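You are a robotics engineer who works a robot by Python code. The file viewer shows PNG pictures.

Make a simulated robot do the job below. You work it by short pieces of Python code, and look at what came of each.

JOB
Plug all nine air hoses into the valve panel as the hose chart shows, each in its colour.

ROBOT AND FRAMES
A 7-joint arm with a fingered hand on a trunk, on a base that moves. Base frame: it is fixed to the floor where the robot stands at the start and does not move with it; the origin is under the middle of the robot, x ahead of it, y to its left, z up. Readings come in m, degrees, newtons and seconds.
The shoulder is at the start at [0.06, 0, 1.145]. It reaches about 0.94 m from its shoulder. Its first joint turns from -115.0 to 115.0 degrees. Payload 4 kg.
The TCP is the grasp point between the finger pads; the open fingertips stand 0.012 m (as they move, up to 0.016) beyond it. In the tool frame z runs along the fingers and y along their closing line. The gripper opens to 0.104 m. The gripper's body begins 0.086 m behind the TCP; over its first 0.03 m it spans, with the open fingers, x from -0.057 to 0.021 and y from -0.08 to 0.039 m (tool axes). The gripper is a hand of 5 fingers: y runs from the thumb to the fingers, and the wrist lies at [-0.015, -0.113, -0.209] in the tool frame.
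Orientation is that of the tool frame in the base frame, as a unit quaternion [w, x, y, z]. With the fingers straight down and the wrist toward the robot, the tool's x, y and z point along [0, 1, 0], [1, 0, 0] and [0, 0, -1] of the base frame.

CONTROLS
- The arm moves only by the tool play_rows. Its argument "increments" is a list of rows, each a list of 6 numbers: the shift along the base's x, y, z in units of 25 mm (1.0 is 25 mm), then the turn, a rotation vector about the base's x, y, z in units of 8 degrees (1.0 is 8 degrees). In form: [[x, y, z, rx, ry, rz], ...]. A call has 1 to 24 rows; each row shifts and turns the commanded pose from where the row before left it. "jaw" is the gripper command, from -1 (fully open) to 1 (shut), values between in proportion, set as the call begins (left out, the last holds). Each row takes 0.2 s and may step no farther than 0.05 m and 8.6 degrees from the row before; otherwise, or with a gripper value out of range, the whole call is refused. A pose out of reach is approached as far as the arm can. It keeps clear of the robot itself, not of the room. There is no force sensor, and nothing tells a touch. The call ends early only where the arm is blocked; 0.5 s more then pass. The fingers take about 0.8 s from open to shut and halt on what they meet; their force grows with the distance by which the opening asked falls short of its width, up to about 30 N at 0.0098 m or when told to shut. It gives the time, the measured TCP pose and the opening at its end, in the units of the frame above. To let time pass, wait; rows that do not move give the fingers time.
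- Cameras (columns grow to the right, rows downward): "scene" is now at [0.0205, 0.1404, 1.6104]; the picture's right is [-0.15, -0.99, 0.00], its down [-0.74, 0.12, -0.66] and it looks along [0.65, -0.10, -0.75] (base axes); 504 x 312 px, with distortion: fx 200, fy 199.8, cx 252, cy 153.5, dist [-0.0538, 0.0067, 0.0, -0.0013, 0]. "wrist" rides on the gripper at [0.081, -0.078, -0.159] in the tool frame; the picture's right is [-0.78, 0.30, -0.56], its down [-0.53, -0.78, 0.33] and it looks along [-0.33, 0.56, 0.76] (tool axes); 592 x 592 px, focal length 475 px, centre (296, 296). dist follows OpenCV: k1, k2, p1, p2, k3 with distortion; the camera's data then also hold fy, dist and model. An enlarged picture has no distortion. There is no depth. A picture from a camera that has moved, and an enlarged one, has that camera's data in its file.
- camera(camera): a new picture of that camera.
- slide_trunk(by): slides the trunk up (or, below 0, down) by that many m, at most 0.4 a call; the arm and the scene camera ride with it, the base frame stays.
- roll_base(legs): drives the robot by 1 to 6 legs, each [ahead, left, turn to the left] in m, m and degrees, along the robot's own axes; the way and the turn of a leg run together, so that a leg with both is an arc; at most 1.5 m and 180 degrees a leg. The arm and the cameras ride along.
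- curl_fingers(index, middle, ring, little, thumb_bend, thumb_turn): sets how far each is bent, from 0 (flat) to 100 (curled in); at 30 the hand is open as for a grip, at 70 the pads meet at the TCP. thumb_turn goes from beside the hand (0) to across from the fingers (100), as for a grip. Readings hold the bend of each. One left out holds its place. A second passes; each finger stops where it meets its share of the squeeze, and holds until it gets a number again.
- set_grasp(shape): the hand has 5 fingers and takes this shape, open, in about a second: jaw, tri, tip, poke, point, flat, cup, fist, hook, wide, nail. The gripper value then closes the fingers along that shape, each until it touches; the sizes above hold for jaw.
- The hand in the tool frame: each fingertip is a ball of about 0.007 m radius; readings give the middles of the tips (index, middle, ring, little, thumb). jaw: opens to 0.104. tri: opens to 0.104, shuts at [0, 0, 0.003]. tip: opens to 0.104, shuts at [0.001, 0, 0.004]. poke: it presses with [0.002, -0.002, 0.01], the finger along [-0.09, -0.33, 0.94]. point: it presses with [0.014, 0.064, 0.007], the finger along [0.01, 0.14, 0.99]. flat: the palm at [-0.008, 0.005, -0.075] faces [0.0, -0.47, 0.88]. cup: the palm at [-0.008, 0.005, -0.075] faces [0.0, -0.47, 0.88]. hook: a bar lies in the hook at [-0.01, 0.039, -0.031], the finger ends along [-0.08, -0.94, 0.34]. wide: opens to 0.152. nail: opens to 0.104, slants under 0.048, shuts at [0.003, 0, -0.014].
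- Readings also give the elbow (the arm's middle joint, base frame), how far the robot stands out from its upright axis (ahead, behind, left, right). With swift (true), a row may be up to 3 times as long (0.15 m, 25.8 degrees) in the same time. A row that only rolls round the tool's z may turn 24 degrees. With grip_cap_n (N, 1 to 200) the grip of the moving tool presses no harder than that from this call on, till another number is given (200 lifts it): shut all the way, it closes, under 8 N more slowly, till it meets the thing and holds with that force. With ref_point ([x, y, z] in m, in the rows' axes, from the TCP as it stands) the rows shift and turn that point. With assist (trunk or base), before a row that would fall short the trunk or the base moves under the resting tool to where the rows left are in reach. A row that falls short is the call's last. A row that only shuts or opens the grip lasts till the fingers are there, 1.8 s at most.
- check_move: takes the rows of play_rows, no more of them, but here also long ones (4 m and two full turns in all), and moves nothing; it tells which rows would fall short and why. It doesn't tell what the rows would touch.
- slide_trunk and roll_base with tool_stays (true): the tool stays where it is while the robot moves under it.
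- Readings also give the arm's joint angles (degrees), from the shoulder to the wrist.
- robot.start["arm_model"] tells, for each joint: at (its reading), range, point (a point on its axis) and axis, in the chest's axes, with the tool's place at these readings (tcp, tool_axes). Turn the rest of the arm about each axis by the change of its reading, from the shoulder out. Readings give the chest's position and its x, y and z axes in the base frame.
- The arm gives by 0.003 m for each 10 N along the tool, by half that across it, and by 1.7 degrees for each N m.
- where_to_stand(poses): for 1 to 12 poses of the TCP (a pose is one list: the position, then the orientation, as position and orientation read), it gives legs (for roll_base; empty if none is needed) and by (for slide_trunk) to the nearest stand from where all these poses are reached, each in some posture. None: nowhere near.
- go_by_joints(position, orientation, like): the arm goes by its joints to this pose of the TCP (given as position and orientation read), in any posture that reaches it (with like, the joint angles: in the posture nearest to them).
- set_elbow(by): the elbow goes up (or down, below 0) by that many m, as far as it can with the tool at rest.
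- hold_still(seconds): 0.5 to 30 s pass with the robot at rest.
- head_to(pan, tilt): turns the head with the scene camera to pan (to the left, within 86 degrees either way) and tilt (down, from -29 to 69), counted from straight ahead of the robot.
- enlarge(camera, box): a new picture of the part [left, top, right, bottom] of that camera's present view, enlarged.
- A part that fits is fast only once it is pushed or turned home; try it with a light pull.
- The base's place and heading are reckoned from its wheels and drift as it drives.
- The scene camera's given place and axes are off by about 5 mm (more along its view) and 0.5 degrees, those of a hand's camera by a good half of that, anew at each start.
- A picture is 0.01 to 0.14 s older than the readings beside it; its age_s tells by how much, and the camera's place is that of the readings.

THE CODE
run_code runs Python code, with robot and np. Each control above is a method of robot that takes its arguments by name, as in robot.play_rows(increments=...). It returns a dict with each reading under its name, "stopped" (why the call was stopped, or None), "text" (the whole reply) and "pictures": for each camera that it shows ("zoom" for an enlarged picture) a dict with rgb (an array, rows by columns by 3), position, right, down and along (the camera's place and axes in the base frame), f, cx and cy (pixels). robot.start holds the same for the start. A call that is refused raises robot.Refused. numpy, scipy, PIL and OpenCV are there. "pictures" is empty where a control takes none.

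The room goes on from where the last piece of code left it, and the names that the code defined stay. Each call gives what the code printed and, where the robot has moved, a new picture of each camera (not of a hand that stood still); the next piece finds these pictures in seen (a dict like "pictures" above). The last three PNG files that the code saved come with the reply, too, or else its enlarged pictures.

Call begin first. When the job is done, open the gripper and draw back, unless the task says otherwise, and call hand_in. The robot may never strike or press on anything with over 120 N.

Request:
begin()

```text
The code runs in /workdir/runs/start0.
t: 0.0
position: [0.4047, -0.2569, 1.2252]
orientation: [0.001, 0.707, 0.707, 0.0]
grip_width: 0.1034
shape: jaw
bend: [30.0, 30.0, 30.0, 30.0, 30.0, 97.0]
fingertips: [[0.0059, 0.0584, 0.0026], [-0.0114, 0.0589, 0.0046], [-0.0282, 0.0589, -0.0001], [-0.0431, 0.0569, -0.0184], [0.0003, -0.0593, 0.0017]]
joint angles: [41.1, 2.1, -8.9, 97.8, 32.9, 58.9, -61.9]
elbow: [0.071, -0.0074, 1.4967]
trunk travel left (down, up): [-0.725, 0.265]
robot x, y, heading: [0.0007, -0.0018, 0.0]
stands out: [0.481, 0.276, 0.276, 0.328]
chest position: [0.0006, 0.0005, 1.1446]
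chest axes: [[1.0, 0.0, -0.0006], [0.0, 1.0, 0.0], [0.0006, 0.0, 1.0]]
head pan, tilt: [-8.9, 48.8]
at 0 s; pictures: scene, wrist
```

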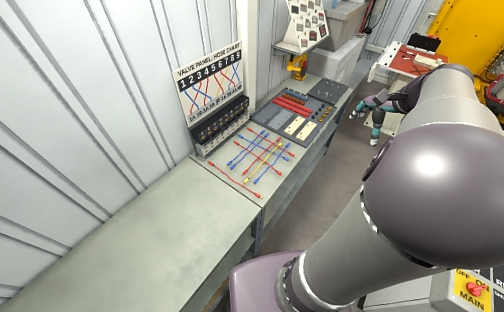

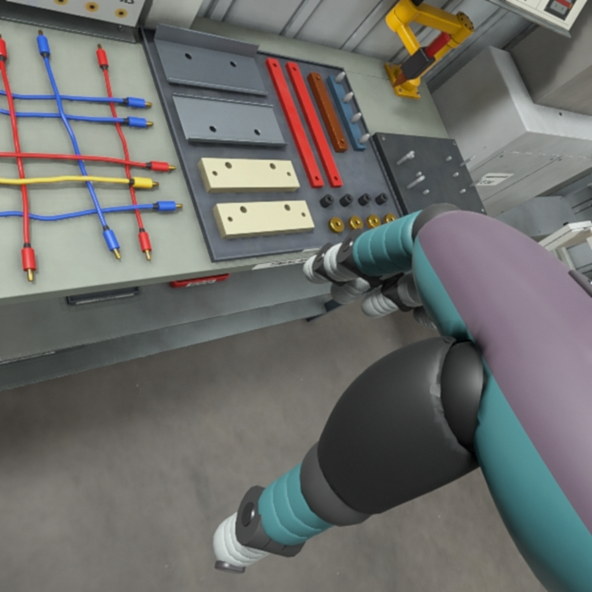

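```python
import json
print({k:v for k,v in robot.start.items() if k not in('pictures','text')})
for k,p in robot.start['pictures'].items(): print(k,{a:b for a,b in p.items() if a!='rgb'})
r=robot.enlarge(camera='scene',box=[165,35,265,135])
from PIL import Image
Image.fromarray(r['pictures']['zoom']['rgb']).save('a.png')
r=robot.enlarge(camera='scene',box=[180,85,270,165])
Image.fromarray(r['pictures']['zoom']['rgb']).save('b.png')
r=robot.enlarge(camera='scene',box=[195,115,305,205])
Image.fromarray(r['pictures']['zoom']['rgb']).save('c.png')
print({a:b for a,b in r['pictures']['zoom'].items() if a!='rgb'}, r['pictures']['zoom']['rgb'].shape)
```

```text
{'stopped': None, 't': 0.0, 'position': [0.4047, -0.2569, 1.2252], 'orientation': [0.001, 0.707, 0.707, 0.0], 'grip_width': 0.1034, 'shape': 'jaw', 'bend': [30.0, 30.0, 30.0, 30.0, 30.0, 97.0], 'fingertips': [[0.0059, 0.0584, 0.0026], [-0.0114, 0.0589, 0.0046], [-0.0282, 0.0589, -0.0001], [-0.0431, 0.0569, -0.0184], [0.0003, -0.0593, 0.0017]], 'joint angles': [41.1, 2.1, -8.9, 97.8, 32.9, 58.9, -61.9], 'elbow': [0.071, -0.0074, 1.4967], 'trunk travel left (down, up)': [-0.725, 0.265], 'robot x, y, heading': [0.0007, -0.0018, 0.0], 'stands out': [0.481, 0.276, 0.276, 0.328], 'chest position': [0.0006, 0.0005, 1.1446], 'chest axes': [[1.0, 0.0, -0.0006], [0.0, 1.0, 0.0], [0.0006, 0.0, 1.0]], 'head pan, tilt': [-8.9, 48.8], 'arm_model': {'at': [41.14, 2.05, -8.87, 97.76, 32.93, 58.91, -61.93], 'range': [[-112.0, 112.0], [-18.0, 155.0], [-147.0, 147.0], [2.0, 152.0], [-164.0, 164.0], [-115.0, 115.0], [-172.0, 172.0]], 'point': [[0.0594, 0.0, -0.0999], [0.0593, 0.0, 0.0001], [0.0621, -0.0025, 0.1051], [0.0685, -0.0083, 0.3499], [0.1394, -0.0929, 0.3309], [0.29, -0.2727, 0.2906], [0.3321, -0.2727, 0.2347]], 'axis': [[0.0006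, 0.0, -1.0], [0.658, 0.7531, 0.0004], [0.0263, -0.0236, 0.9994], [0.7662, 0.6426, -0.005], [0.6327, -0.7556, -0.1695], [0.7044, 0.4705, 0.5315], [0.6023, -0.0001, -0.7982]], 'slides': [False, False, False, False, False, False, False], 'tcp': [0.4036, -0.2578, 0.0814], 'tool_axes': [[0.0, 1.0, -0.0001], [1.0, 0.0, 0.0006], [0.0006, -0.0001, -1.0]]}}
scene {'position': array([0.0205, 0.1404, 1.6104]), 'right': array([-1.545e-01, -9.880e-01,  1.000e-04]), 'down': array([-0.7436,  0.1163, -0.6584]), 'along': array([ 0.6505, -0.1018, -0.7527]), 'f': 200.0, 'cx': 252.0, 'cy': 153.5, 'fy': 199.8, 'dist': array([-0.0538,  0.0067,  0.    , -0.0013,  0.    ]), 'model': 'radial', 'age_s': 0.027}
wrist {'position': array([ 0.3271, -0.1772,  1.3865]), 'right': array([ 0.295 , -0.7777,  0.5552]), 'down': array([-0.7782, -0.5326, -0.3327]), 'along': array([ 0.5545, -0.3339, -0.7622]), 'f': 475.4, 'cx': 296.0, 'cy': 296.0, 'age_s': 0.018}
{'position': array([0.0205, 0.1404, 1.6104]), 'right': array([-1.545e-01, -9.880e-01,  1.000e-04]), 'down': array([-0.7436,  0.1163, -0.6584]), 'along': array([ 0.6505, -0.1018, -0.7527]), 'f': 688.6, 'cx': 258.6, 'cy': 133.6, 'age_s': 0.027} (313, 504, 3)
at 0 s; pictures: a.png, b.png, c.png
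```

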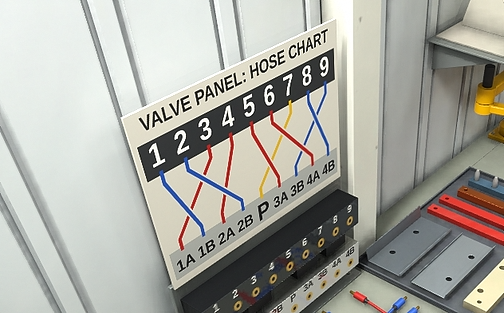

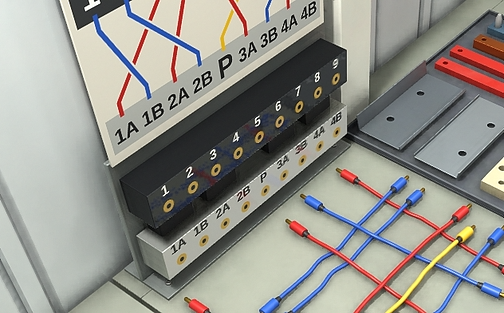

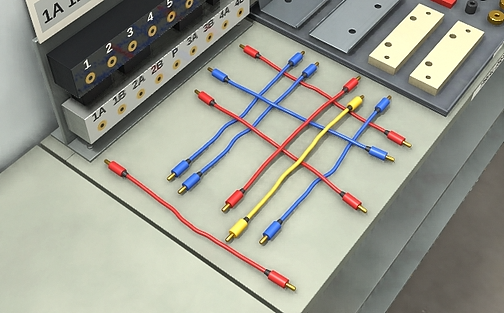

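```python
import time, cv2
def save(p,n,s=1):
    im=Image.fromarray(p['rgb'] if isinstance(p,dict) else p)
    if s!=1: im=im.resize((int(im.width*s),int(im.height*s)),Image.LANCZOS)
    im.save(n)
r=robot.enlarge(camera='scene',box=[175,55,255,125]); save(r['pictures']['zoom'],'a.png',2)
s0=robot.start['pictures']['scene']; w0=robot.start['pictures']['wrist']
save(s0,'b.png',3)
save(w0,'c.png',2)
```

```text
at 0 s; pictures: a.png, b.png, c.png
```

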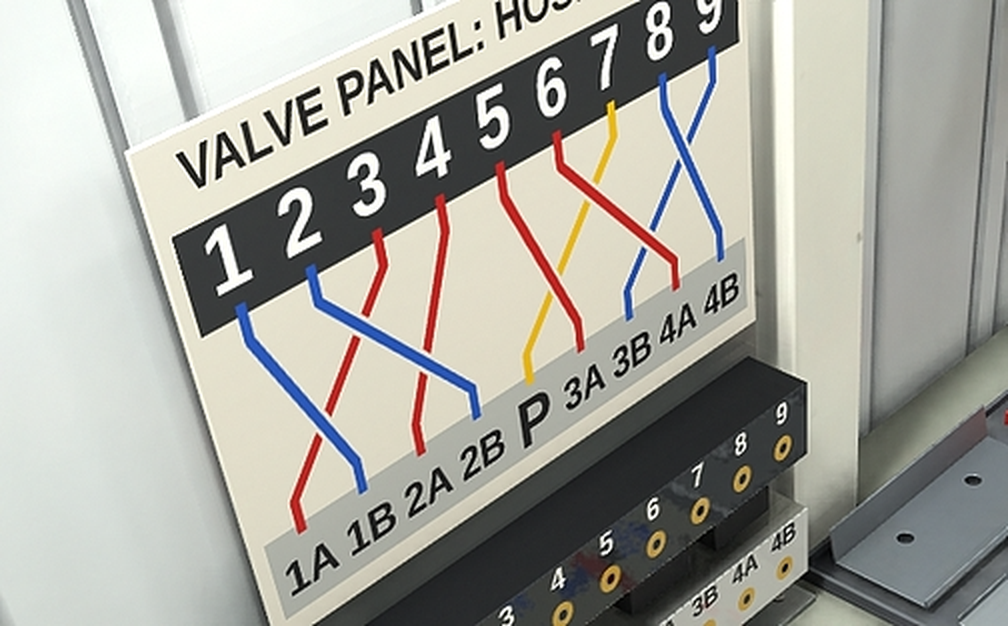

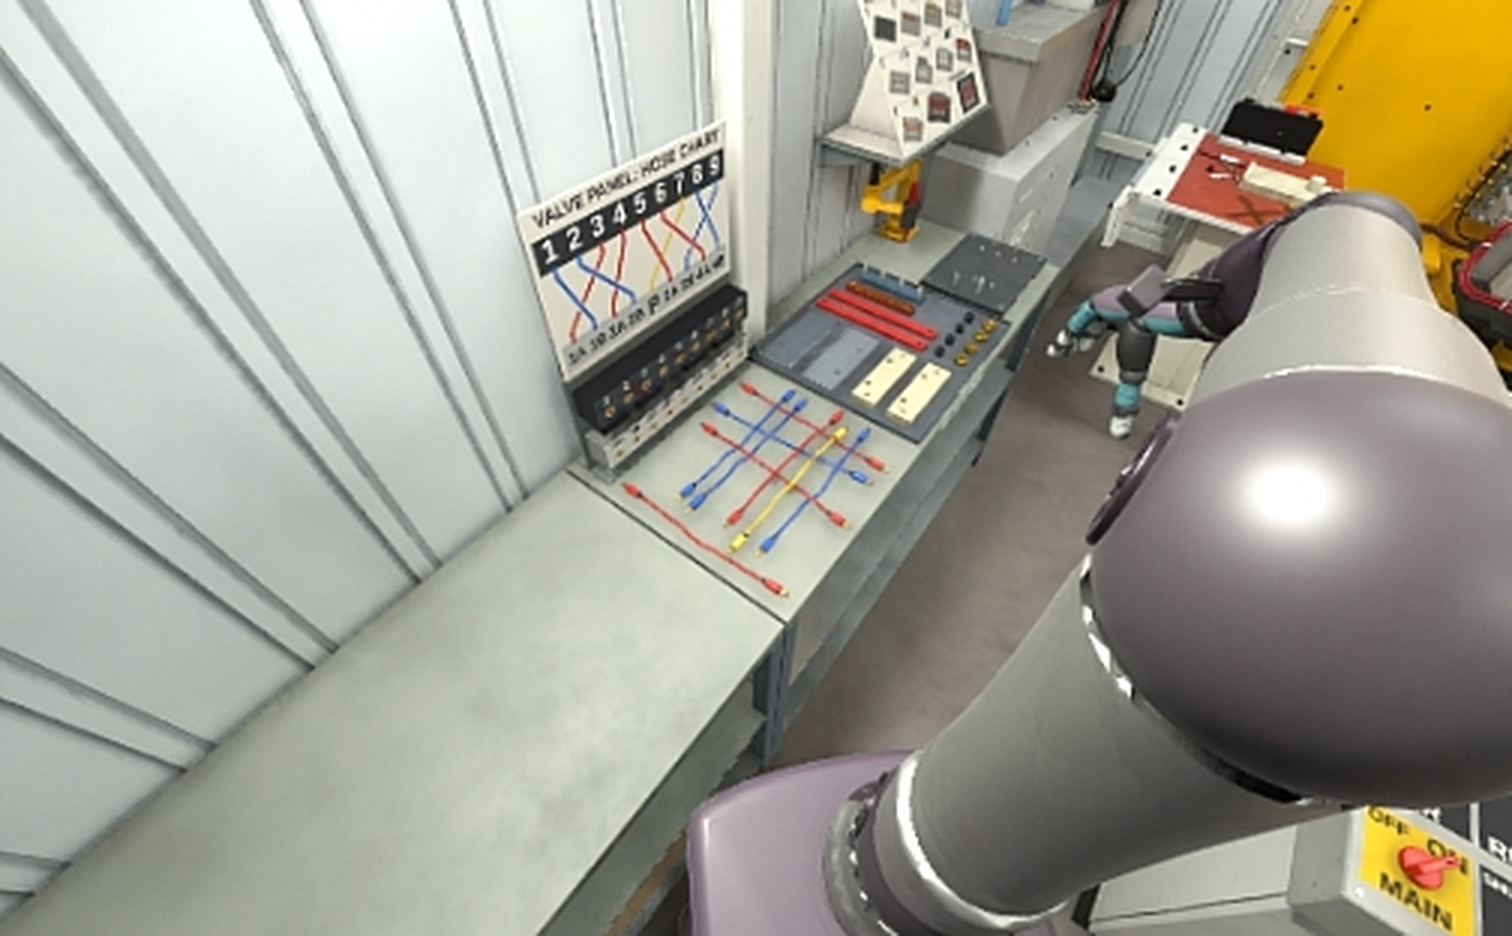

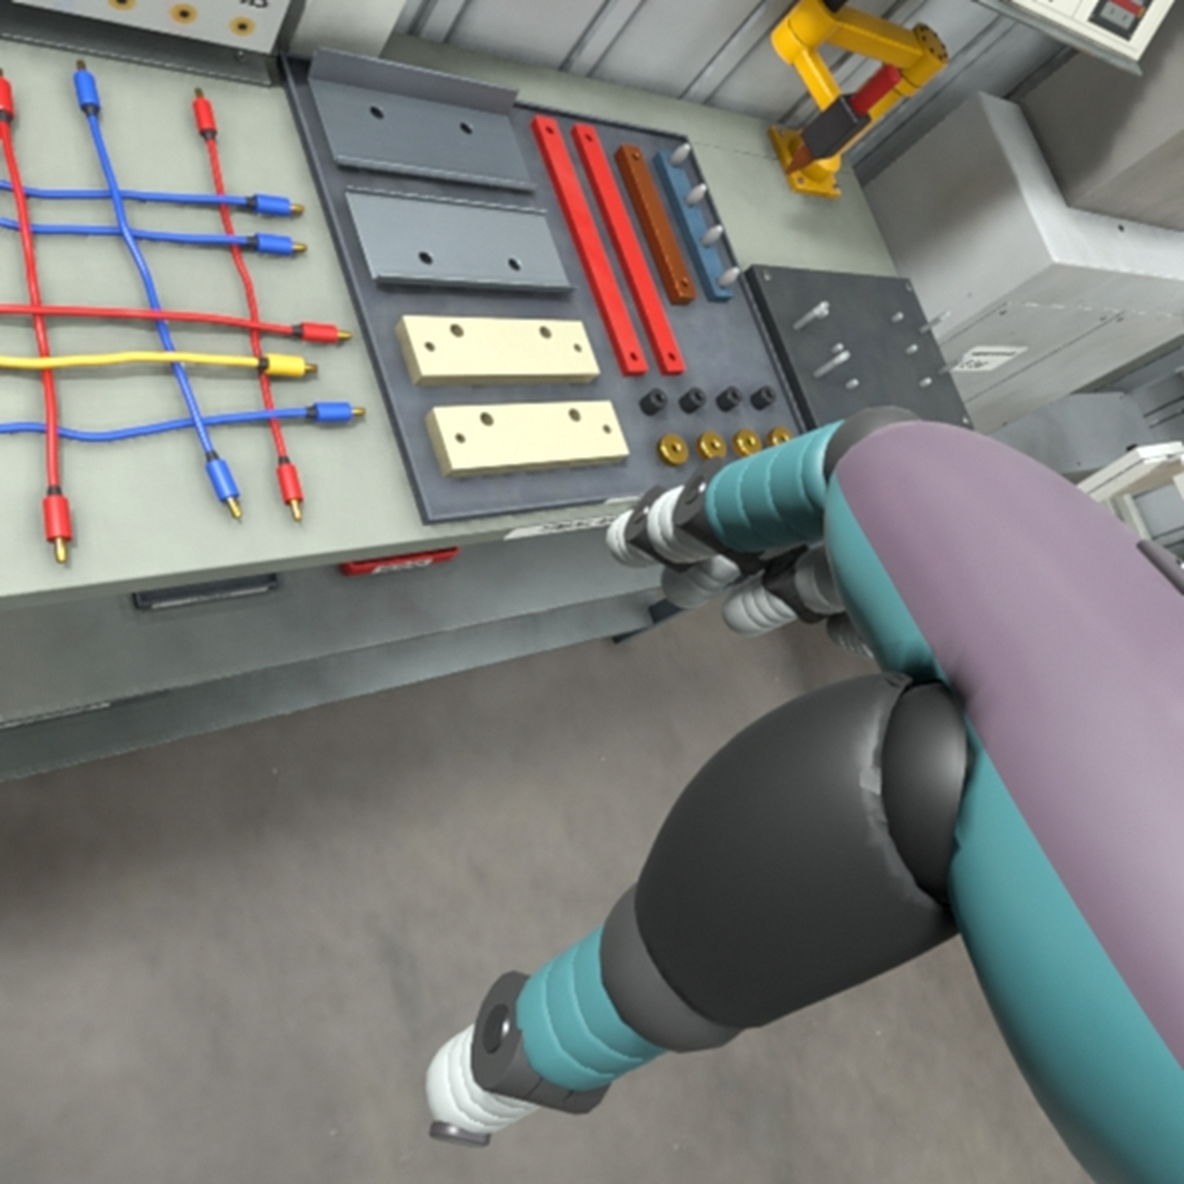

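```python
from scipy.spatial.transform import Rotation as Rot
from scipy.optimize import least_squares
np.set_printoptions(precision=4,suppress=True,linewidth=160)
def unit(v): v=np.array(v,float); return v/np.linalg.norm(v)
def camR(p):
    M=np.array([p['right'],p['down'],p['along']],float).T
    U,S,Vt=np.linalg.svd(M); return U@Vt
def ray(p,uv):
    x=(uv[0]-p['cx'])/p['f']; y=(uv[1]-p['cy'])/p.get('fy',p['f'])
    if 'dist' in p:
        K=np.array([[p['f'],0,p['cx']],[0,p['fy'],p['cy']],[0,0,1]])
        x,y=cv2.undistortPointsIter(np.array([[uv]],float),K,np.array(p['dist'],float),None,None,(3,50,1e-9))[0,0]
    return np.array(p['position'],float),unit(camR(p)@[x,y,1])
def proj(p,X):
    X=np.atleast_2d(np.array(X,float)); c=(X-p['position'])@camR(p)
    x=c[:,0]/c[:,2]; y=c[:,1]/c[:,2]
    if 'dist' in p:
        k1,k2,p1,p2,k3=p['dist']; r2=x*x+y*y; s=1+k1*r2+k2*r2*r2+k3*r2**3
        x,y=x*s+2*p1*x*y+p2*(r2+2*x*x), y*s+p1*(r2+2*y*y)+2*p2*x*y
    return np.c_[x*p['f']+p['cx'],y*p.get('fy',p['f'])+p['cy']].squeeze()
def tri(obs):
    A=np.zeros((3,3)); b=np.zeros(3); rs=[ray(p,uv) for p,uv in obs]
    for o,d in rs:
        M=np.eye(3)-np.outer(d,d); A+=M; b+=M@o
    X=np.linalg.solve(A,b)
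    return X,np.array([np.linalg.norm(np.cross(X-o,d)) for o,d in rs])
def onz(p,uv,z):
    o,d=ray(p,uv); return o+d*(z-o[2])/d[2]
for a,b in [((845,525),(62,562)),((887,470),(298,518)),((742,385),(199,92)),((920,442),(423,523)),((843,428),(316,369))]:
    print(tri([(s0,np.array(a)/3),(w0,np.array(b)/2)]))
for pan,tilt,n in [(60,55,'a.png'),(-70,55,'b.png'),(0,69,'c.png')]:
    r=robot.head_to(pan=pan,tilt=tilt); save(r['pictures']['scene'],n,2)
print(r['text'])
```

```text
(array([ 0.5763, -0.1052,  0.7639]), array([0.0066, 0.0066]))
(array([ 0.6895, -0.2118,  0.7628]), array([0.0025, 0.0025]))
(array([0.9582, 0.0236, 0.7724]), array([0.0013, 0.0013]))
(array([ 0.7396, -0.2914,  0.7726]), array([0.0026, 0.0026]))
(array([ 0.8243, -0.1637,  0.745 ]), array([0.0024, 0.0024]))
Traceback (most recent call last):
  File "code3", line 33, in <module>
    r=robot.head_to(pan=pan,tilt=tilt); save(r['pictures']['scene'],n,2)
                                             ~~~~~~~~~~~~~^^^^^^^^^
KeyError: 'scene'
at 2 s; pictures: scene, wrist
```

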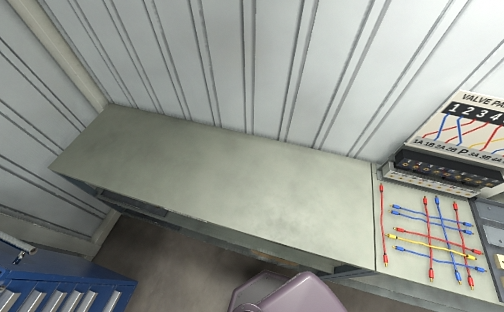

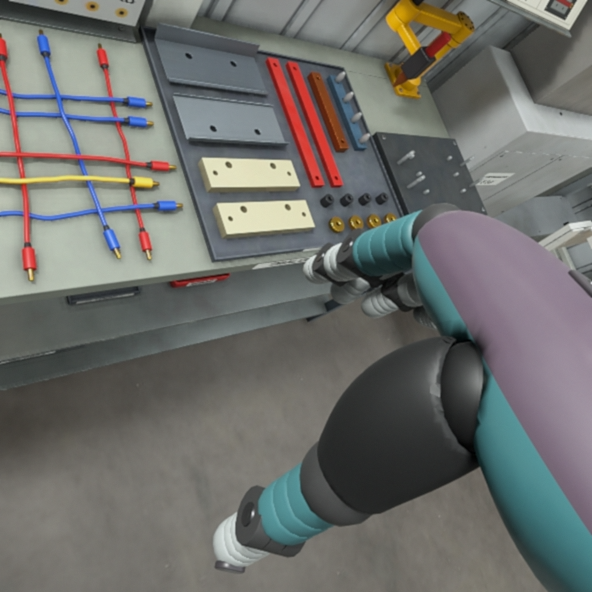

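```python
def cam(n): return robot.camera(camera=n)['pictures'][n]
def zoom(n,box): return robot.enlarge(camera=n,box=[float(b) for b in box])['pictures']['zoom']
sA=cam('scene')
L=[]
for pan,tilt,n in [(-84,55,'a.png'),(-45,60,'b.png'),(84,69,'c.png')]:
    r=robot.head_to(pan=pan,tilt=tilt); p=cam('scene'); L.append(p); save(p,n,2)
print(r['text'])
for uv in [(783,622),(920,470),(1040,300),(567,468),(535,935)]:
    print(uv,onz(s0,np.array(uv)/3,0.76))
```

```text
t: 8.4
position: [0.4044, -0.2567, 1.2249]
orientation: [0.0, 0.707, 0.707, 0.0]
grip_width: 0.1034
shape: jaw
bend: [30.0, 30.0, 30.0, 30.0, 30.0, 97.0]
fingertips: [[0.0059, 0.0584, 0.0026], [-0.0114, 0.0589, 0.0046], [-0.0282, 0.0589, -0.0001], [-0.0431, 0.0569, -0.0184], [0.0003, -0.0593, 0.0017]]
joint angles: [41.1, 2.0, -8.9, 97.8, 32.9, 58.9, -61.9]
elbow: [0.071, -0.0074, 1.4967]
trunk travel left (down, up): [-0.725, 0.265]
robot x, y, heading: [0.0007, -0.0018, 0.0]
stands out: [0.481, 0.276, 0.276, 0.328]
chest position: [0.0006, 0.0006, 1.1446]
chest axes: [[1.0, 0.0, -0.0006], [0.0, 1.0, 0.0], [0.0006, 0.0, 1.0]]
head pan, tilt: [84.1, 68.7]
(783, 622) [0.4246 0.0353 0.76  ]
(920, 470) [ 0.6849 -0.2735  0.76  ]
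(1040, 300) [ 1.1755 -0.764   0.76  ]
(567, 468) [0.7916 0.3775 0.76  ]
(535, 935) [0.0843 0.3843 0.76  ]
at 8 s; pictures: scene, wrist, a.png, b.png, c.png
```

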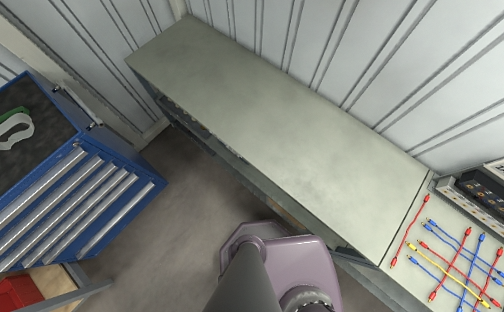

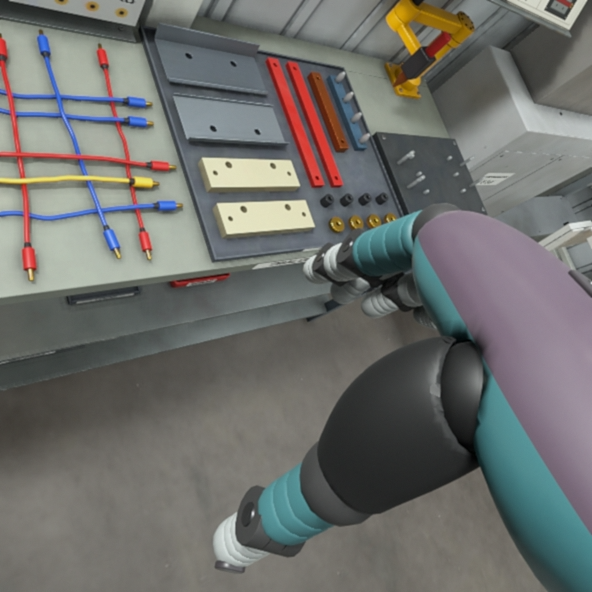

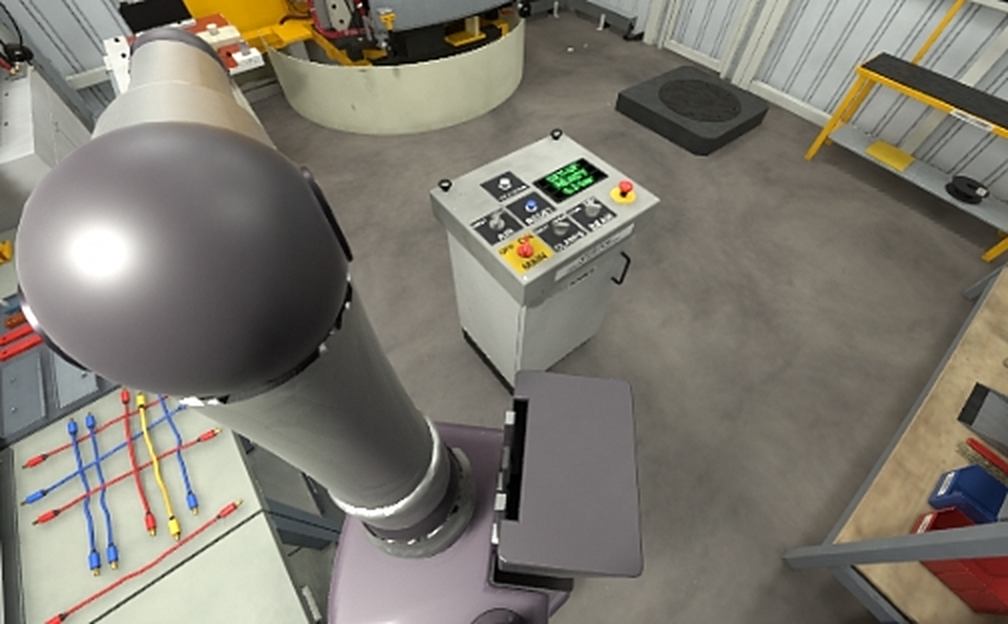

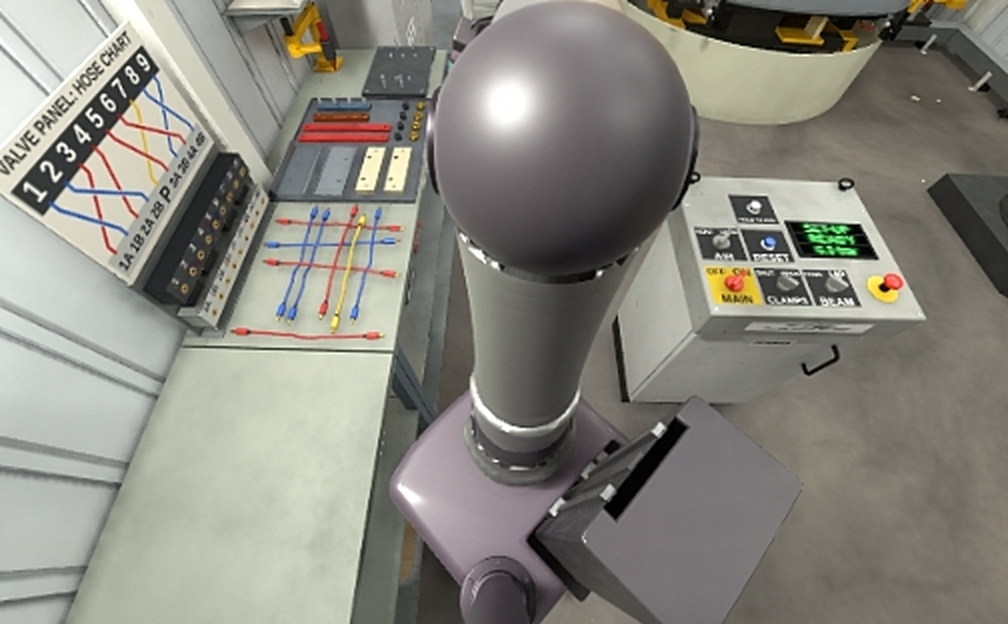

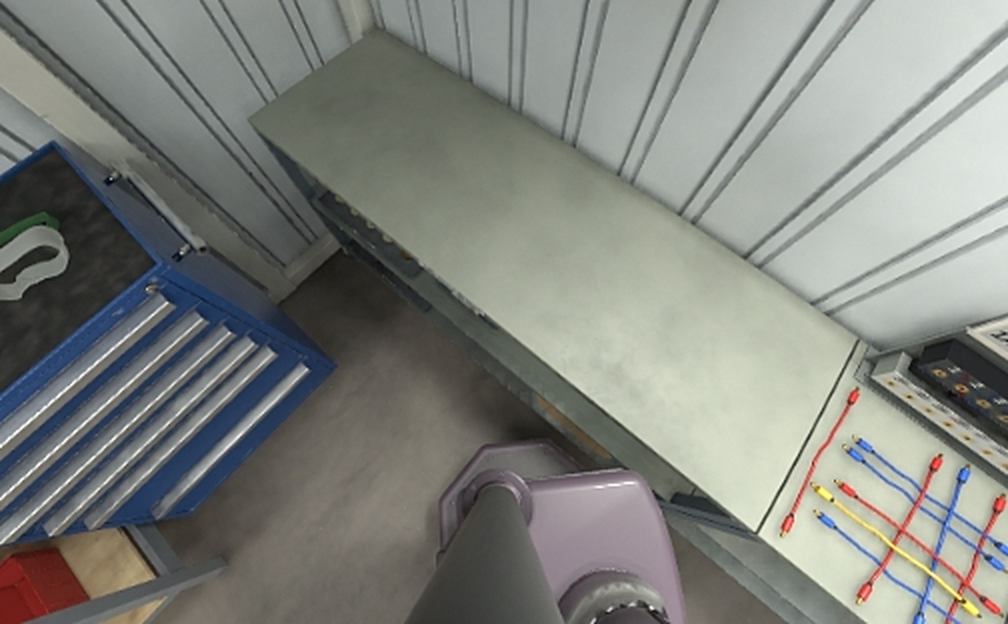

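```python
a=np.radians(44); U=np.array([np.cos(a),np.sin(a),0]); V=np.array([-np.sin(a),np.cos(a),0])
def uvz(X): return np.array([X@U,X@V,X[2]])
for uv in [(622,402),(615,320),(755,402)]: X=onz(L[1],np.array(uv)/2,0); print('console floor',X,uvz(X))
for a_,b_ in [((524,285),(712,318)),((660,200),(926,320)),((430,190),(680,178)),((556,135),(846,184))]:
    X,e=tri([(L[0],np.array(a_)/2),(L[1],np.array(b_)/2)]); print('console top',X,uvz(X),e)
for z in (0.85,0.95):
  for b_ in [(712,318),(926,320),(680,178),(846,184)]:
    X=onz(L[1],np.array(b_)/2,z); print(z,uvz(X))
for uv in [(394,352),(417,203),(184,347),(355,620),(230,332),(385,337)]: X=onz(L[1],np.array(uv)/2,0.76); print('bench',X,uvz(X))
for uv in [(783,622),(920,470),(1040,300),(567,468),(535,935),(612,480),(748,360)]:
    print(uv,uvz(onz(s0,np.array(uv)/3,0.76)))
```

```text
console floor [-0.0177 -0.5717  0.    ] [-0.4099 -0.399   0.    ]
console floor [ 0.2347 -0.8567  0.    ] [-0.4263 -0.7792  0.    ]
console floor [-0.4186 -0.9622  0.    ] [-0.9696 -0.4014  0.    ]
console top [-0.0403 -0.4805  0.8825] [-0.3628 -0.3177  0.8825] [0.0069 0.0069]
console top [-0.4098 -0.8729  0.8378] [-0.9012 -0.3432  0.8378] [0.0059 0.0059]
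console top [ 0.1868 -0.6221  1.0192] [-0.2977 -0.5773  1.0192] [0.0062 0.0062]
console top [-0.0974 -1.1268  0.8684] [-0.8528 -0.7429  0.8684] [0.0035 0.0035]
0.85 [-0.3771 -0.3284  0.85  ]
0.85 [-0.8787 -0.3304  0.85  ]
0.85 [-0.398  -0.7594  0.85  ]
0.85 [-0.8718 -0.7586  0.85  ]
0.95 [-0.3178 -0.2733  0.95  ]
0.95 [-0.7522 -0.2751  0.95  ]
0.95 [-0.336  -0.6465  0.95  ]
0.95 [-0.7462 -0.6458  0.95  ]
bench [0.4234 0.0228 0.76  ] [ 0.3205 -0.2777  0.76  ]
bench [ 0.7487 -0.3051  0.76  ] [ 0.3266 -0.7396  0.76  ]
bench [0.785  0.3704 0.76  ] [ 0.822  -0.2788  0.76  ]
bench [0.0733 0.3785 0.76  ] [0.3157 0.2213 0.76  ]
bench [0.7427 0.2718 0.76  ] [ 0.7231 -0.3204  0.76  ]
bench [0.4686 0.0146 0.76  ] [ 0.3472 -0.315   0.76  ]
(783, 622) [ 0.3299 -0.2696  0.76  ]
(920, 470) [ 0.3027 -0.6725  0.76  ]
(1040, 300) [ 0.3149 -1.3661  0.76  ]
(567, 468) [ 0.8317 -0.2784  0.76  ]
(535, 935) [0.3276 0.2179 0.76  ]
(612, 480) [ 0.743  -0.3091  0.76  ]
(748, 360) [ 0.7534 -0.7315  0.76  ]
at 8 s; pictures: none, as the robot has not moved
```

```python
r=robot.roll_base(legs=[[-0.022,-0.021,0],[0,0,44],[0,-0.12,0]])
print(r['text'])
L=[]
for pan,tilt,n in [(-86,69,'a.png'),(0,69,'b.png'),(86,69,'c.png')]:
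    r=robot.head_to(pan=pan,tilt=tilt); p=cam('scene'); L.append(p); save(p,n,2)
```

```text
t: 12.5
position: [0.5337, -0.0152, 1.2251]
orientation: [0.0, 0.394, 0.919, 0.0]
grip_width: 0.1034
shape: jaw
bend: [30.0, 30.0, 30.0, 30.0, 30.0, 97.0]
fingertips: [[0.0059, 0.0584, 0.0026], [-0.0114, 0.0589, 0.0046], [-0.0282, 0.0589, -0.0001], [-0.0431, 0.0569, -0.0184], [0.0003, -0.0593, 0.0017]]
joint angles: [41.1, 2.1, -8.9, 97.7, 32.9, 58.9, -61.9]
elbow: [0.121, -0.0641, 1.4957]
trunk travel left (down, up): [-0.725, 0.265]
robot x, y, heading: [0.0628, -0.1092, 43.6]
stands out: [0.481, 0.276, 0.276, 0.329]
chest position: [0.0615, -0.1072, 1.145]
chest axes: [[0.7239, 0.6899, -0.0006], [-0.6899, 0.7239, 0.0002], [0.0006, 0.0002, 1.0]]
head pan, tilt: [84.1, 68.7]
at 20 s; pictures: scene, wrist, a.png, b.png, c.png
```

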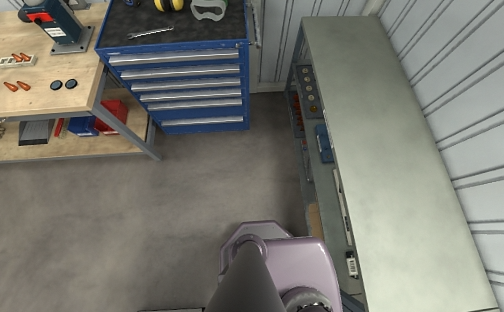

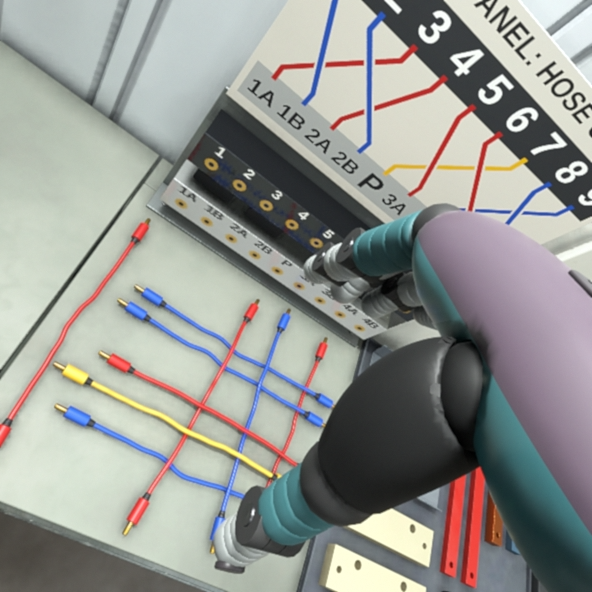

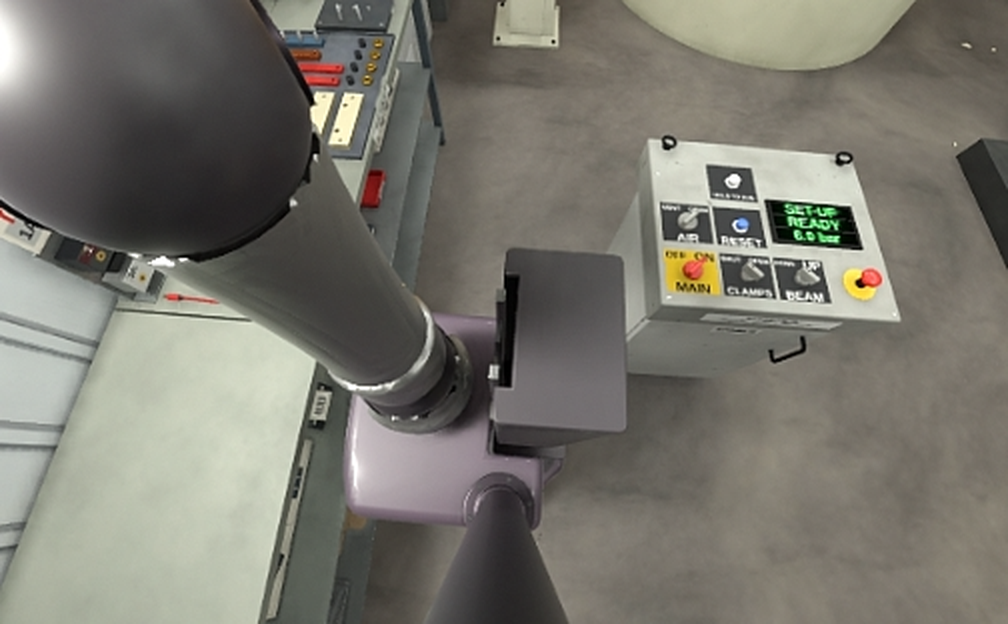

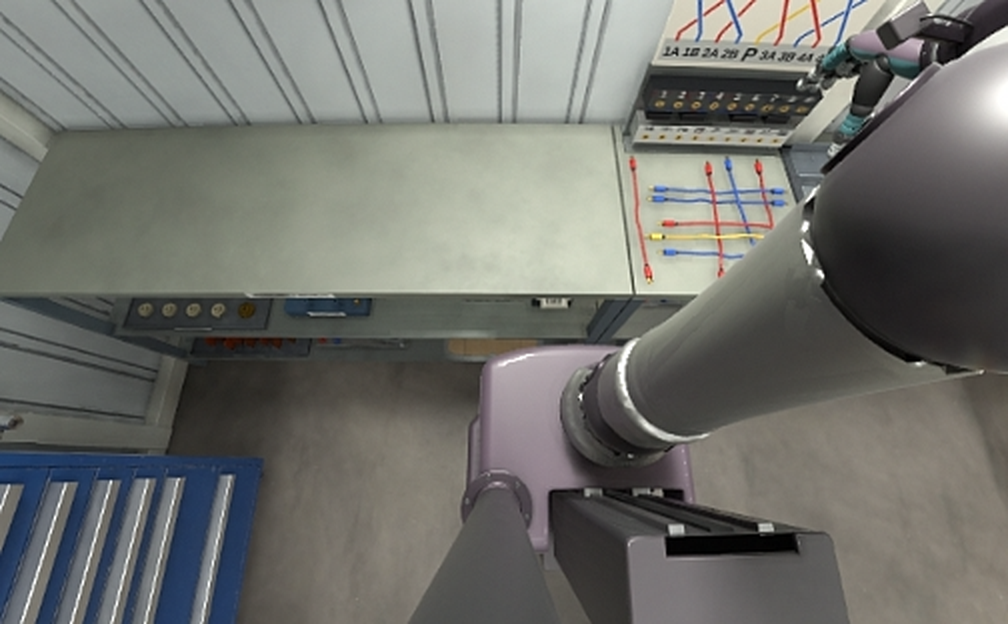

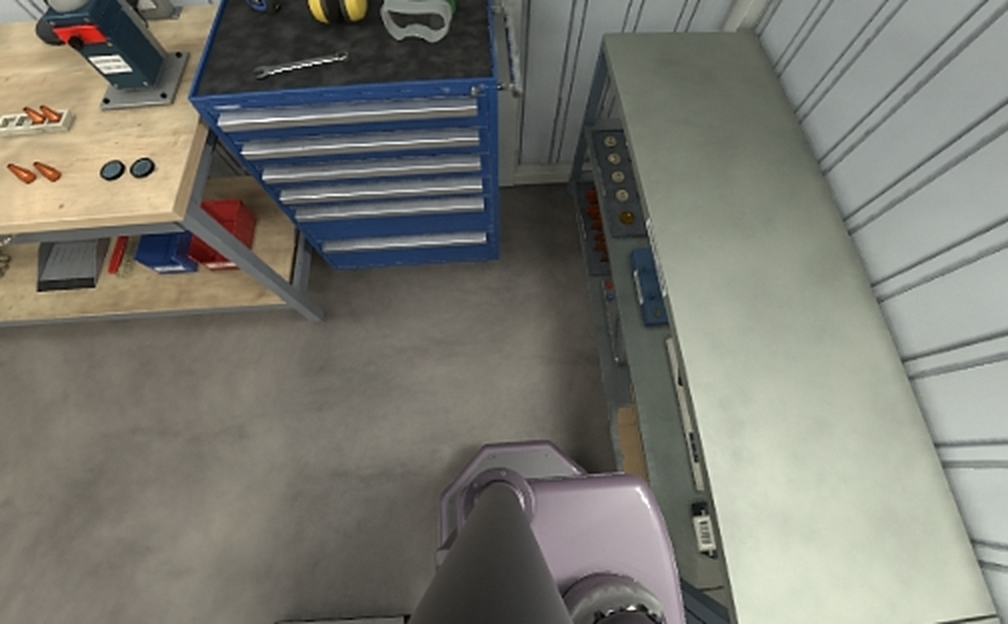

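```python
for uv in [(627,374),(704,377)]: X=onz(L[0],np.array(uv)/2,0); print('console floor',uvz(X))
for z in (0.83,0.88,0.93):
  for uv in [(648,318),(650,140),(900,320)]: X=onz(L[0],np.array(uv)/2,z); print('console top',z,uvz(X))
for uv in [(316,358),(258,620),(385,110),(428,0)]: X=onz(L[0],np.array(uv)/2,0.76); print('edge',uvz(X))
for uv in [(635,294),(300,293),(10,295),(612,124),(300,123),(60,130)]: X=onz(L[1],np.array(uv)/2,0.76); print('edge',uvz(X))
print(uvz(np.array([0.0628,-0.1092,0])))
```

```text
console floor [-0.5592 -0.385   0.    ]
console floor [-0.8744 -0.3906  0.    ]
console top 0.83 [-0.3592 -0.3142  0.83  ]
console top 0.83 [-0.3994 -0.786   0.83  ]
console top 0.83 [-0.9067 -0.3438  0.83  ]
console top 0.88 [-0.3411 -0.295   0.88  ]
console top 0.88 [-0.3786 -0.7357  0.88  ]
console top 0.88 [-0.8523 -0.3227  0.88  ]
console top 0.93 [-0.323  -0.2759  0.93  ]
console top 0.93 [-0.3579 -0.6854  0.93  ]
console top 0.93 [-0.798  -0.3017  0.93  ]
edge [ 0.3277 -0.2039  0.76  ]
edge [0.3291 0.2735 0.76  ]
edge [ 0.3054 -0.917   0.76  ]
edge [ 0.2558 -1.4226  0.76  ]
edge [ 0.3197 -0.2668  0.76  ]
edge [0.3277 0.4934 0.76  ]
edge [0.3298 1.2202 0.76  ]
edge [ 0.8288 -0.2717  0.76  ]
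edge [0.8438 0.5923 0.76  ]
edge [0.8534 1.3171 0.76  ]
[-0.0307 -0.1222  0.    ]
at 20 s; pictures: none, as the robot has not moved
```

```python
r=robot.head_to(pan=-86,tilt=69)
r=robot.roll_base(legs=[[0.02,0,0],[0,-0.25,0]])
print(r['text']); ST=r
p=cam('scene'); save(p,'a.png',2)
r=robot.head_to(pan=-10,tilt=50); ST=r
AM=robot.start['arm_model']
q0=np.array(AM['at']); JP=np.array(AM['point']); JA=np.array([unit(x) for x in AM['axis']]); JR=np.array(AM['range'])
def orth(M): u,s,vt=np.linalg.svd(M); return u@vt
T0R=orth(np.array(AM['tool_axes']).T); T0p=np.array(AM['tcp'])
def fk(q,full=False):
    R=np.eye(3); t=np.zeros(3); pts=[]; axs=[]
    for i in range(7):
        pts.append(R@JP[i]+t); axs.append(R@JA[i])
        Ri=Rot.from_rotvec(JA[i]*np.radians(q[i]-q0[i])).as_matrix()
        t=t+R@(JP[i]-Ri@JP[i]); R=R@Ri
    if full: return R@T0p+t,R@T0R,np.array(pts),np.array(axs)
    return R@T0p+t,R@T0R
def quat2R(q): return Rot.from_quat([q[1],q[2],q[3],q[0]]).as_matrix()
def R2quat(R): x,y,z,w=Rot.from_matrix(R).as_quat(); return [float(w),float(x),float(y),float(z)]
def chest(st): return np.array(st['chest position']),orth(np.array(st['chest axes']).T)
cp,cR=chest(ST); p_,R_=fk(ST['joint angles']); print(cp+cR@p_,ST['position'])
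```

```text
t: 25.1
position: [0.7219, -0.1845, 1.2255]
orientation: [-0.001, 0.394, 0.919, -0.001]
grip_width: 0.1036
shape: jaw
bend: [30.0, 30.0, 30.0, 30.0, 30.0, 97.0]
fingertips: [[0.0059, 0.0584, 0.0026], [-0.0114, 0.0589, 0.0046], [-0.0282, 0.0589, -0.0001], [-0.0431, 0.0569, -0.0184], [0.0003, -0.0593, 0.0017]]
joint angles: [41.1, 2.1, -8.9, 97.7, 32.9, 58.9, -61.9]
elbow: [0.307, -0.2361, 1.4973]
trunk travel left (down, up): [-0.725, 0.265]
robot x, y, heading: [0.2519, -0.279, 43.7]
stands out: [0.481, 0.276, 0.276, 0.329]
chest position: [0.2511, -0.2772, 1.1445]
chest axes: [[0.7231, 0.6907, -0.0006], [-0.6907, 0.7231, 0.0002], [0.0005, 0.0003, 1.0]]
head pan, tilt: [-86.0, 68.7]
[ 0.7215 -0.1849  1.2257] [0.7219, -0.1843, 1.2255]
at 27 s; pictures: scene, wrist, a.png
```

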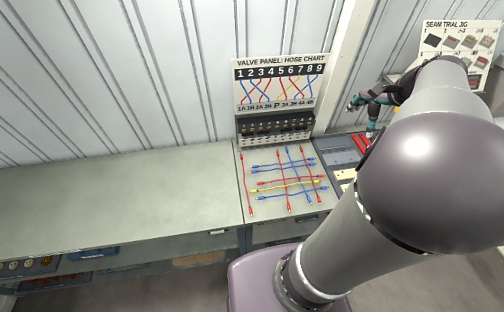

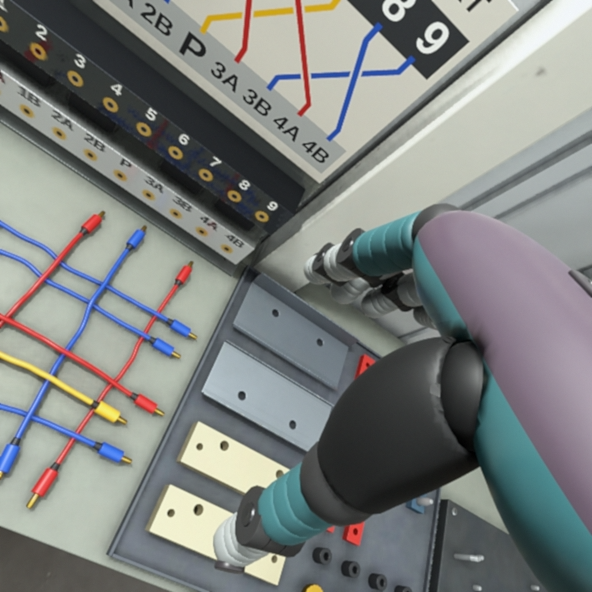

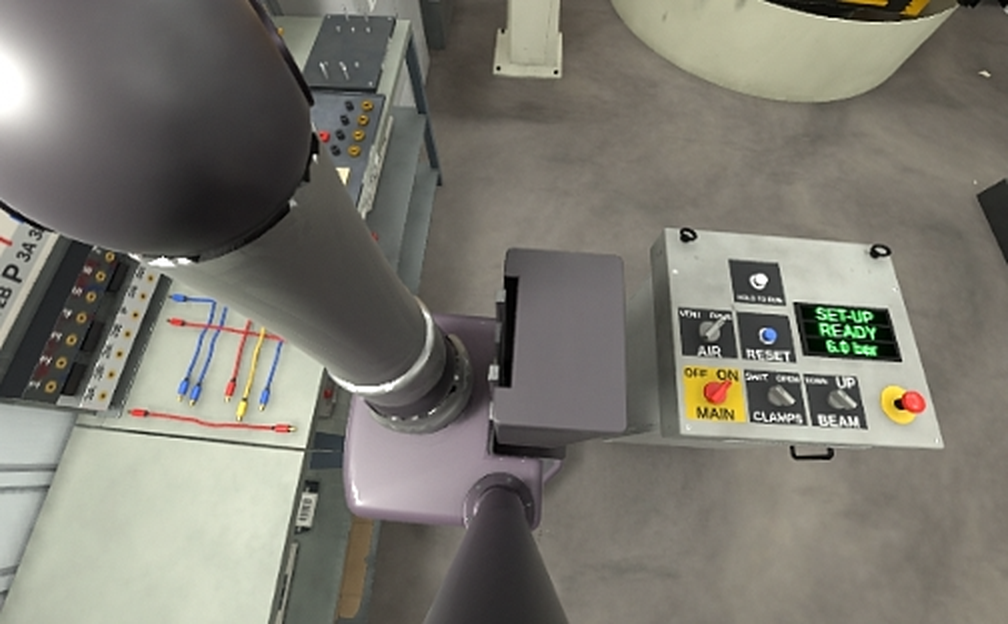

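```python
Wm=np.array([U,V,[0,0,1]]).T   # work->base
def toB(x): return Wm@np.array(x,float)
def toW(x): return Wm.T@np.array(x,float)
def Rx(d): return Rot.from_euler('x',d,degrees=True).as_matrix()
def Ry(d): return Rot.from_euler('y',d,degrees=True).as_matrix()
def Rz(d): return Rot.from_euler('z',d,degrees=True).as_matrix()
RB=np.array([[1,0,0],[0,-1,0],[0,0,-1.]])
def ori(yaw,tilt,roll=0,pitch=0): return Rz(yaw)@Ry(-pitch)@Rx(roll)@Ry(-tilt)@RB
def pose(st=None):
    st=st or ST
    return toW(st['position']),Wm.T@quat2R(st['orientation'])
def wpic(p):
    q=dict(p)
    for k in('position','right','down','along'): q[k]=toW(p[k])
    return q
def cam(n): return wpic(robot.camera(camera=n)['pictures'][n])
def zoom(n,box): return wpic(robot.enlarge(camera=n,box=[float(b) for b in box])['pictures']['zoom'])
def ik(p,R,qi,st=None,dz=0,iters=100):
    cp,cR=chest(st or ST); cp=cp+[0,0,dz]
    pt=cR.T@(toB(p)-cp); Rt=cR.T@Wm@R; q=np.array(qi,float)
    for it in range(iters):
        pp,RR,pts,axs=fk(q,True)
        e=np.r_[pt-pp,0.3*Rot.from_matrix(Rt@RR.T).as_rotvec()]
        if np.linalg.norm(e)<1e-5: break
        J=np.r_[np.cross(axs,pp-pts).T,0.3*axs.T]
        dq=np.degrees(J.T@np.linalg.solve(J@J.T+1e-4*np.eye(6),e))
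        m=np.abs(dq).max()
        if m>15: dq*=15/m
        q=np.clip(q+dq,JR[:,0],JR[:,1])
    return q,np.linalg.norm(e)
def armpts(q,st=None,dz=0):
    cp,cR=chest(st or ST); pp,RR,pts,axs=fk(q,True)
    return np.array([toW(cp+[0,0,dz]+cR@x) for x in pts])
rng=np.random.default_rng(0)
def iks(p,R,n=30,dz=0):
    out=[]
    for i in range(n):
        q,e=ik(p,R,rng.uniform(JR[:,0]*0.8,JR[:,1]*0.8),dz=dz,iters=60)
        if e<1e-3: out.append(q)
    return out
def margin(q): return np.minimum(q-JR[:,0],JR[:,1]-q).min()
print(pose())
q=np.array(ST['joint angles'])
for p,R in [([0.5,-0.5,1.05],ori(-45,0)),([0.5,-0.5,1.0],ori(0,35)),([0.72,-0.35,0.8],ori(0,35)),([0.72,-0.7,0.8],ori(0,35)),([0.72,-0.7,0.9],ori(0,35))]+[([0.5,-0.5,0.77],ori(y,35)) for y in (0,45,90,135,180,135,90,45,0,-45,-90,-135,-180)]:
    q,e=ik(p,R,q); print(p,q.round(0),round(e,4),armpts(q)[[3,5]].round(2).tolist())
```

```text
(array([ 0.3913, -0.634 ,  1.2255]), array([[ 0.0072,  1.    , -0.0026],
       [ 1.    , -0.0072,  0.0011],
       [ 0.0011, -0.0026, -1.    ]]))
[0.5, -0.5, 1.05] [ 16.  39.  19.  80. -36.  93. 145.] 0.0 [[0.26, -0.44, 1.42], [0.57, -0.41, 1.26]]
[0.5, -0.5, 1.0] [  60.   53.   72.  125. -114.   79.  172.] 0.0092 [[0.19, -0.62, 1.35], [0.37, -0.39, 1.16]]
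[0.72, -0.35, 0.8] [  14.   90.   56.   66. -125.   78.  170.] 0.0 [[0.39, -0.46, 1.14], [0.59, -0.24, 0.96]]
[0.72, -0.7, 0.8] [  44.   88.   49.   59. -127.   47.  150.] 0.0 [[0.3, -0.62, 1.16], [0.59, -0.59, 0.96]]
[0.72, -0.7, 0.9] [  47.   77.   53.   66. -118.   51.  143.] 0.0 [[0.28, -0.63, 1.22], [0.59, -0.59, 1.06]]
[0.5, -0.5, 0.77] [  60.  103.   58.  113. -160.   92.  172.] 0.0 [[0.21, -0.67, 1.07], [0.37, -0.39, 0.93]]
[0.5, -0.5, 0.77] [  94.  118.   66.  115. -164.   47.  104.] 0.0032 [[0.02, -0.68, 0.98], [0.33, -0.51, 0.93]]
[0.5, -0.5, 0.77] [  65.   78.   35.   94. -132.  -20.   90.] 0.0 [[0.19, -0.69, 1.22], [0.39, -0.63, 0.93]]
[0.5, -0.5, 0.77] [  44.   81.   20.   64. -156.  -64.   95.] 0.0 [[0.3, -0.62, 1.2], [0.51, -0.67, 0.93]]
[0.5, -0.5, 0.77] [  24.   91.    7.   36. -164.  -97.   76.] 0.0 [[0.37, -0.52, 1.14], [0.63, -0.61, 0.93]]
[0.5, -0.5, 0.77] [  39.   79.   12.   64. -146.  -67.   90.] 0.0 [[0.31, -0.59, 1.21], [0.51, -0.67, 0.93]]
[0.5, -0.5, 0.77] [  58.   74.   26.   94. -115.  -26.   79.] 0.0 [[0.22, -0.66, 1.24], [0.39, -0.63, 0.93]]
[0.5, -0.5, 0.77] [  99.  128.   70.  115. -162.   50.   91.] 0.0 [[0.0, -0.65, 0.93], [0.33, -0.51, 0.93]]
[0.5, -0.5, 0.77] [  63.  108.   61.  113. -164.   94.  166.] 0.0 [[0.19, -0.67, 1.04], [0.37, -0.39, 0.93]]
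[0.5, -0.5, 0.77] [  45.  129.   91.   92. -164.  115.  172.] 0.1017 [[0.24, -0.57, 0.92], [0.48, -0.32, 0.94]]
[0.5, -0.5, 0.77] [  20.  134.  132.   67. -164.  115.  172.] 0.2846 [[0.28, -0.46, 0.9], [0.6, -0.32, 0.96]]
[0.5, -0.5, 0.77] [  10.  120.  147.   25. -164.  115.  172.] 0.3498 [[0.35, -0.43, 0.97], [0.69, -0.41, 0.92]]
[0.5, -0.5, 0.77] [  20.  118.  147.   25. -136.  115.  172.] 0.5434 [[0.34, -0.48, 0.98], [0.68, -0.52, 0.93]]
at 27 s; pictures: none, as the robot has not moved
```

```python
CMD=list(pose())
def upd(r):
    global ST
    ST=r; return r
def rows_for(p0,R0,p1,R1,step=0.03,astep=7.5,nmin=1):
    d=np.array(p1)-p0; rv=Rot.from_matrix(R1@R0.T).as_rotvec()
    n=int(max(nmin,np.ceil(np.linalg.norm(d)/step),np.ceil(np.degrees(np.linalg.norm(rv))/astep)))
    row=list(map(float,np.r_[toB(d)/n/0.025,toB(np.degrees(rv))/n/8]))
    return [row]*n
def play(rows,**kw):
    r=None
    for i in range(0,len(rows),24):
        r=upd(robot.play_rows(increments=rows[i:i+24],**kw))
        if r['stopped']: print('STOPPED',r['stopped']); break
    return r
def perr(p,R):
    pm,Rm=pose(); return (pm-p)*1000,np.degrees(Rot.from_matrix(Rm@R.T).as_rotvec())
def mv(p=None,R=None,step=0.03,astep=7.5,frm=None,**kw):
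    p0,R0=frm or pose()
    p=p0 if p is None else np.array(p,float); R=R0 if R is None else R
    r=play(rows_for(p0,R0,p,R,step,astep),**kw)
    CMD[:]=[p,R]
    return r
def stat():
    p,R=pose(); e=perr(*CMD)
    print('p',p,'err mm',e[0].round(1),'deg',e[1].round(1),'q',ST['joint angles'],'w',ST['grip_width'],'chest z',ST['chest position'][2])
SV=[]
r=mv([0.48,-0.5,1.05],ori(30,0)); stat(); print(r['text']); print(r['pictures'].keys())
SV.append((cam('wrist'),pose()))
```

```text
p [ 0.4792 -0.5005  1.0508] err mm [-0.8 -0.5  0.8] deg [-0.2  0.1  0.1] q [9.1, 15.3, 4.6, 114.1, -52.8, 40.0, 93.3] w 0.1036 chest z 1.1454
t: 29.3
position: [0.6924, -0.0272, 1.0508]
orientation: [0.002, 0.798, 0.602, -0.001]
grip_width: 0.1036
shape: jaw
bend: [30.0, 30.0, 30.0, 30.0, 30.0, 97.0]
fingertips: [[0.0059, 0.0584, 0.0026], [-0.0114, 0.0589, 0.0046], [-0.0282, 0.0589, -0.0001], [-0.0431, 0.0569, -0.0184], [0.0003, -0.0593, 0.0017]]
joint angles: [9.1, 15.3, 4.6, 114.1, -52.8, 40.0, 93.3]
elbow: [0.3688, -0.1827, 1.4813]
joints allow a turn about the tool's z of: [160.0, -30.0]
trunk travel left (down, up): [-0.725, 0.265]
robot x, y, heading: [0.2521, -0.2792, 43.7]
stands out: [0.538, 0.276, 0.276, 0.276]
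chest position: [0.2525, -0.277, 1.1454]
chest axes: [[0.7231, 0.6907, -0.0009], [-0.6907, 0.7231, -0.0004], [0.0004, 0.0009, 1.0]]
head pan, tilt: [-10.0, 50.0]
dict_keys([])
at 29 s; pictures: scene, wrist
```

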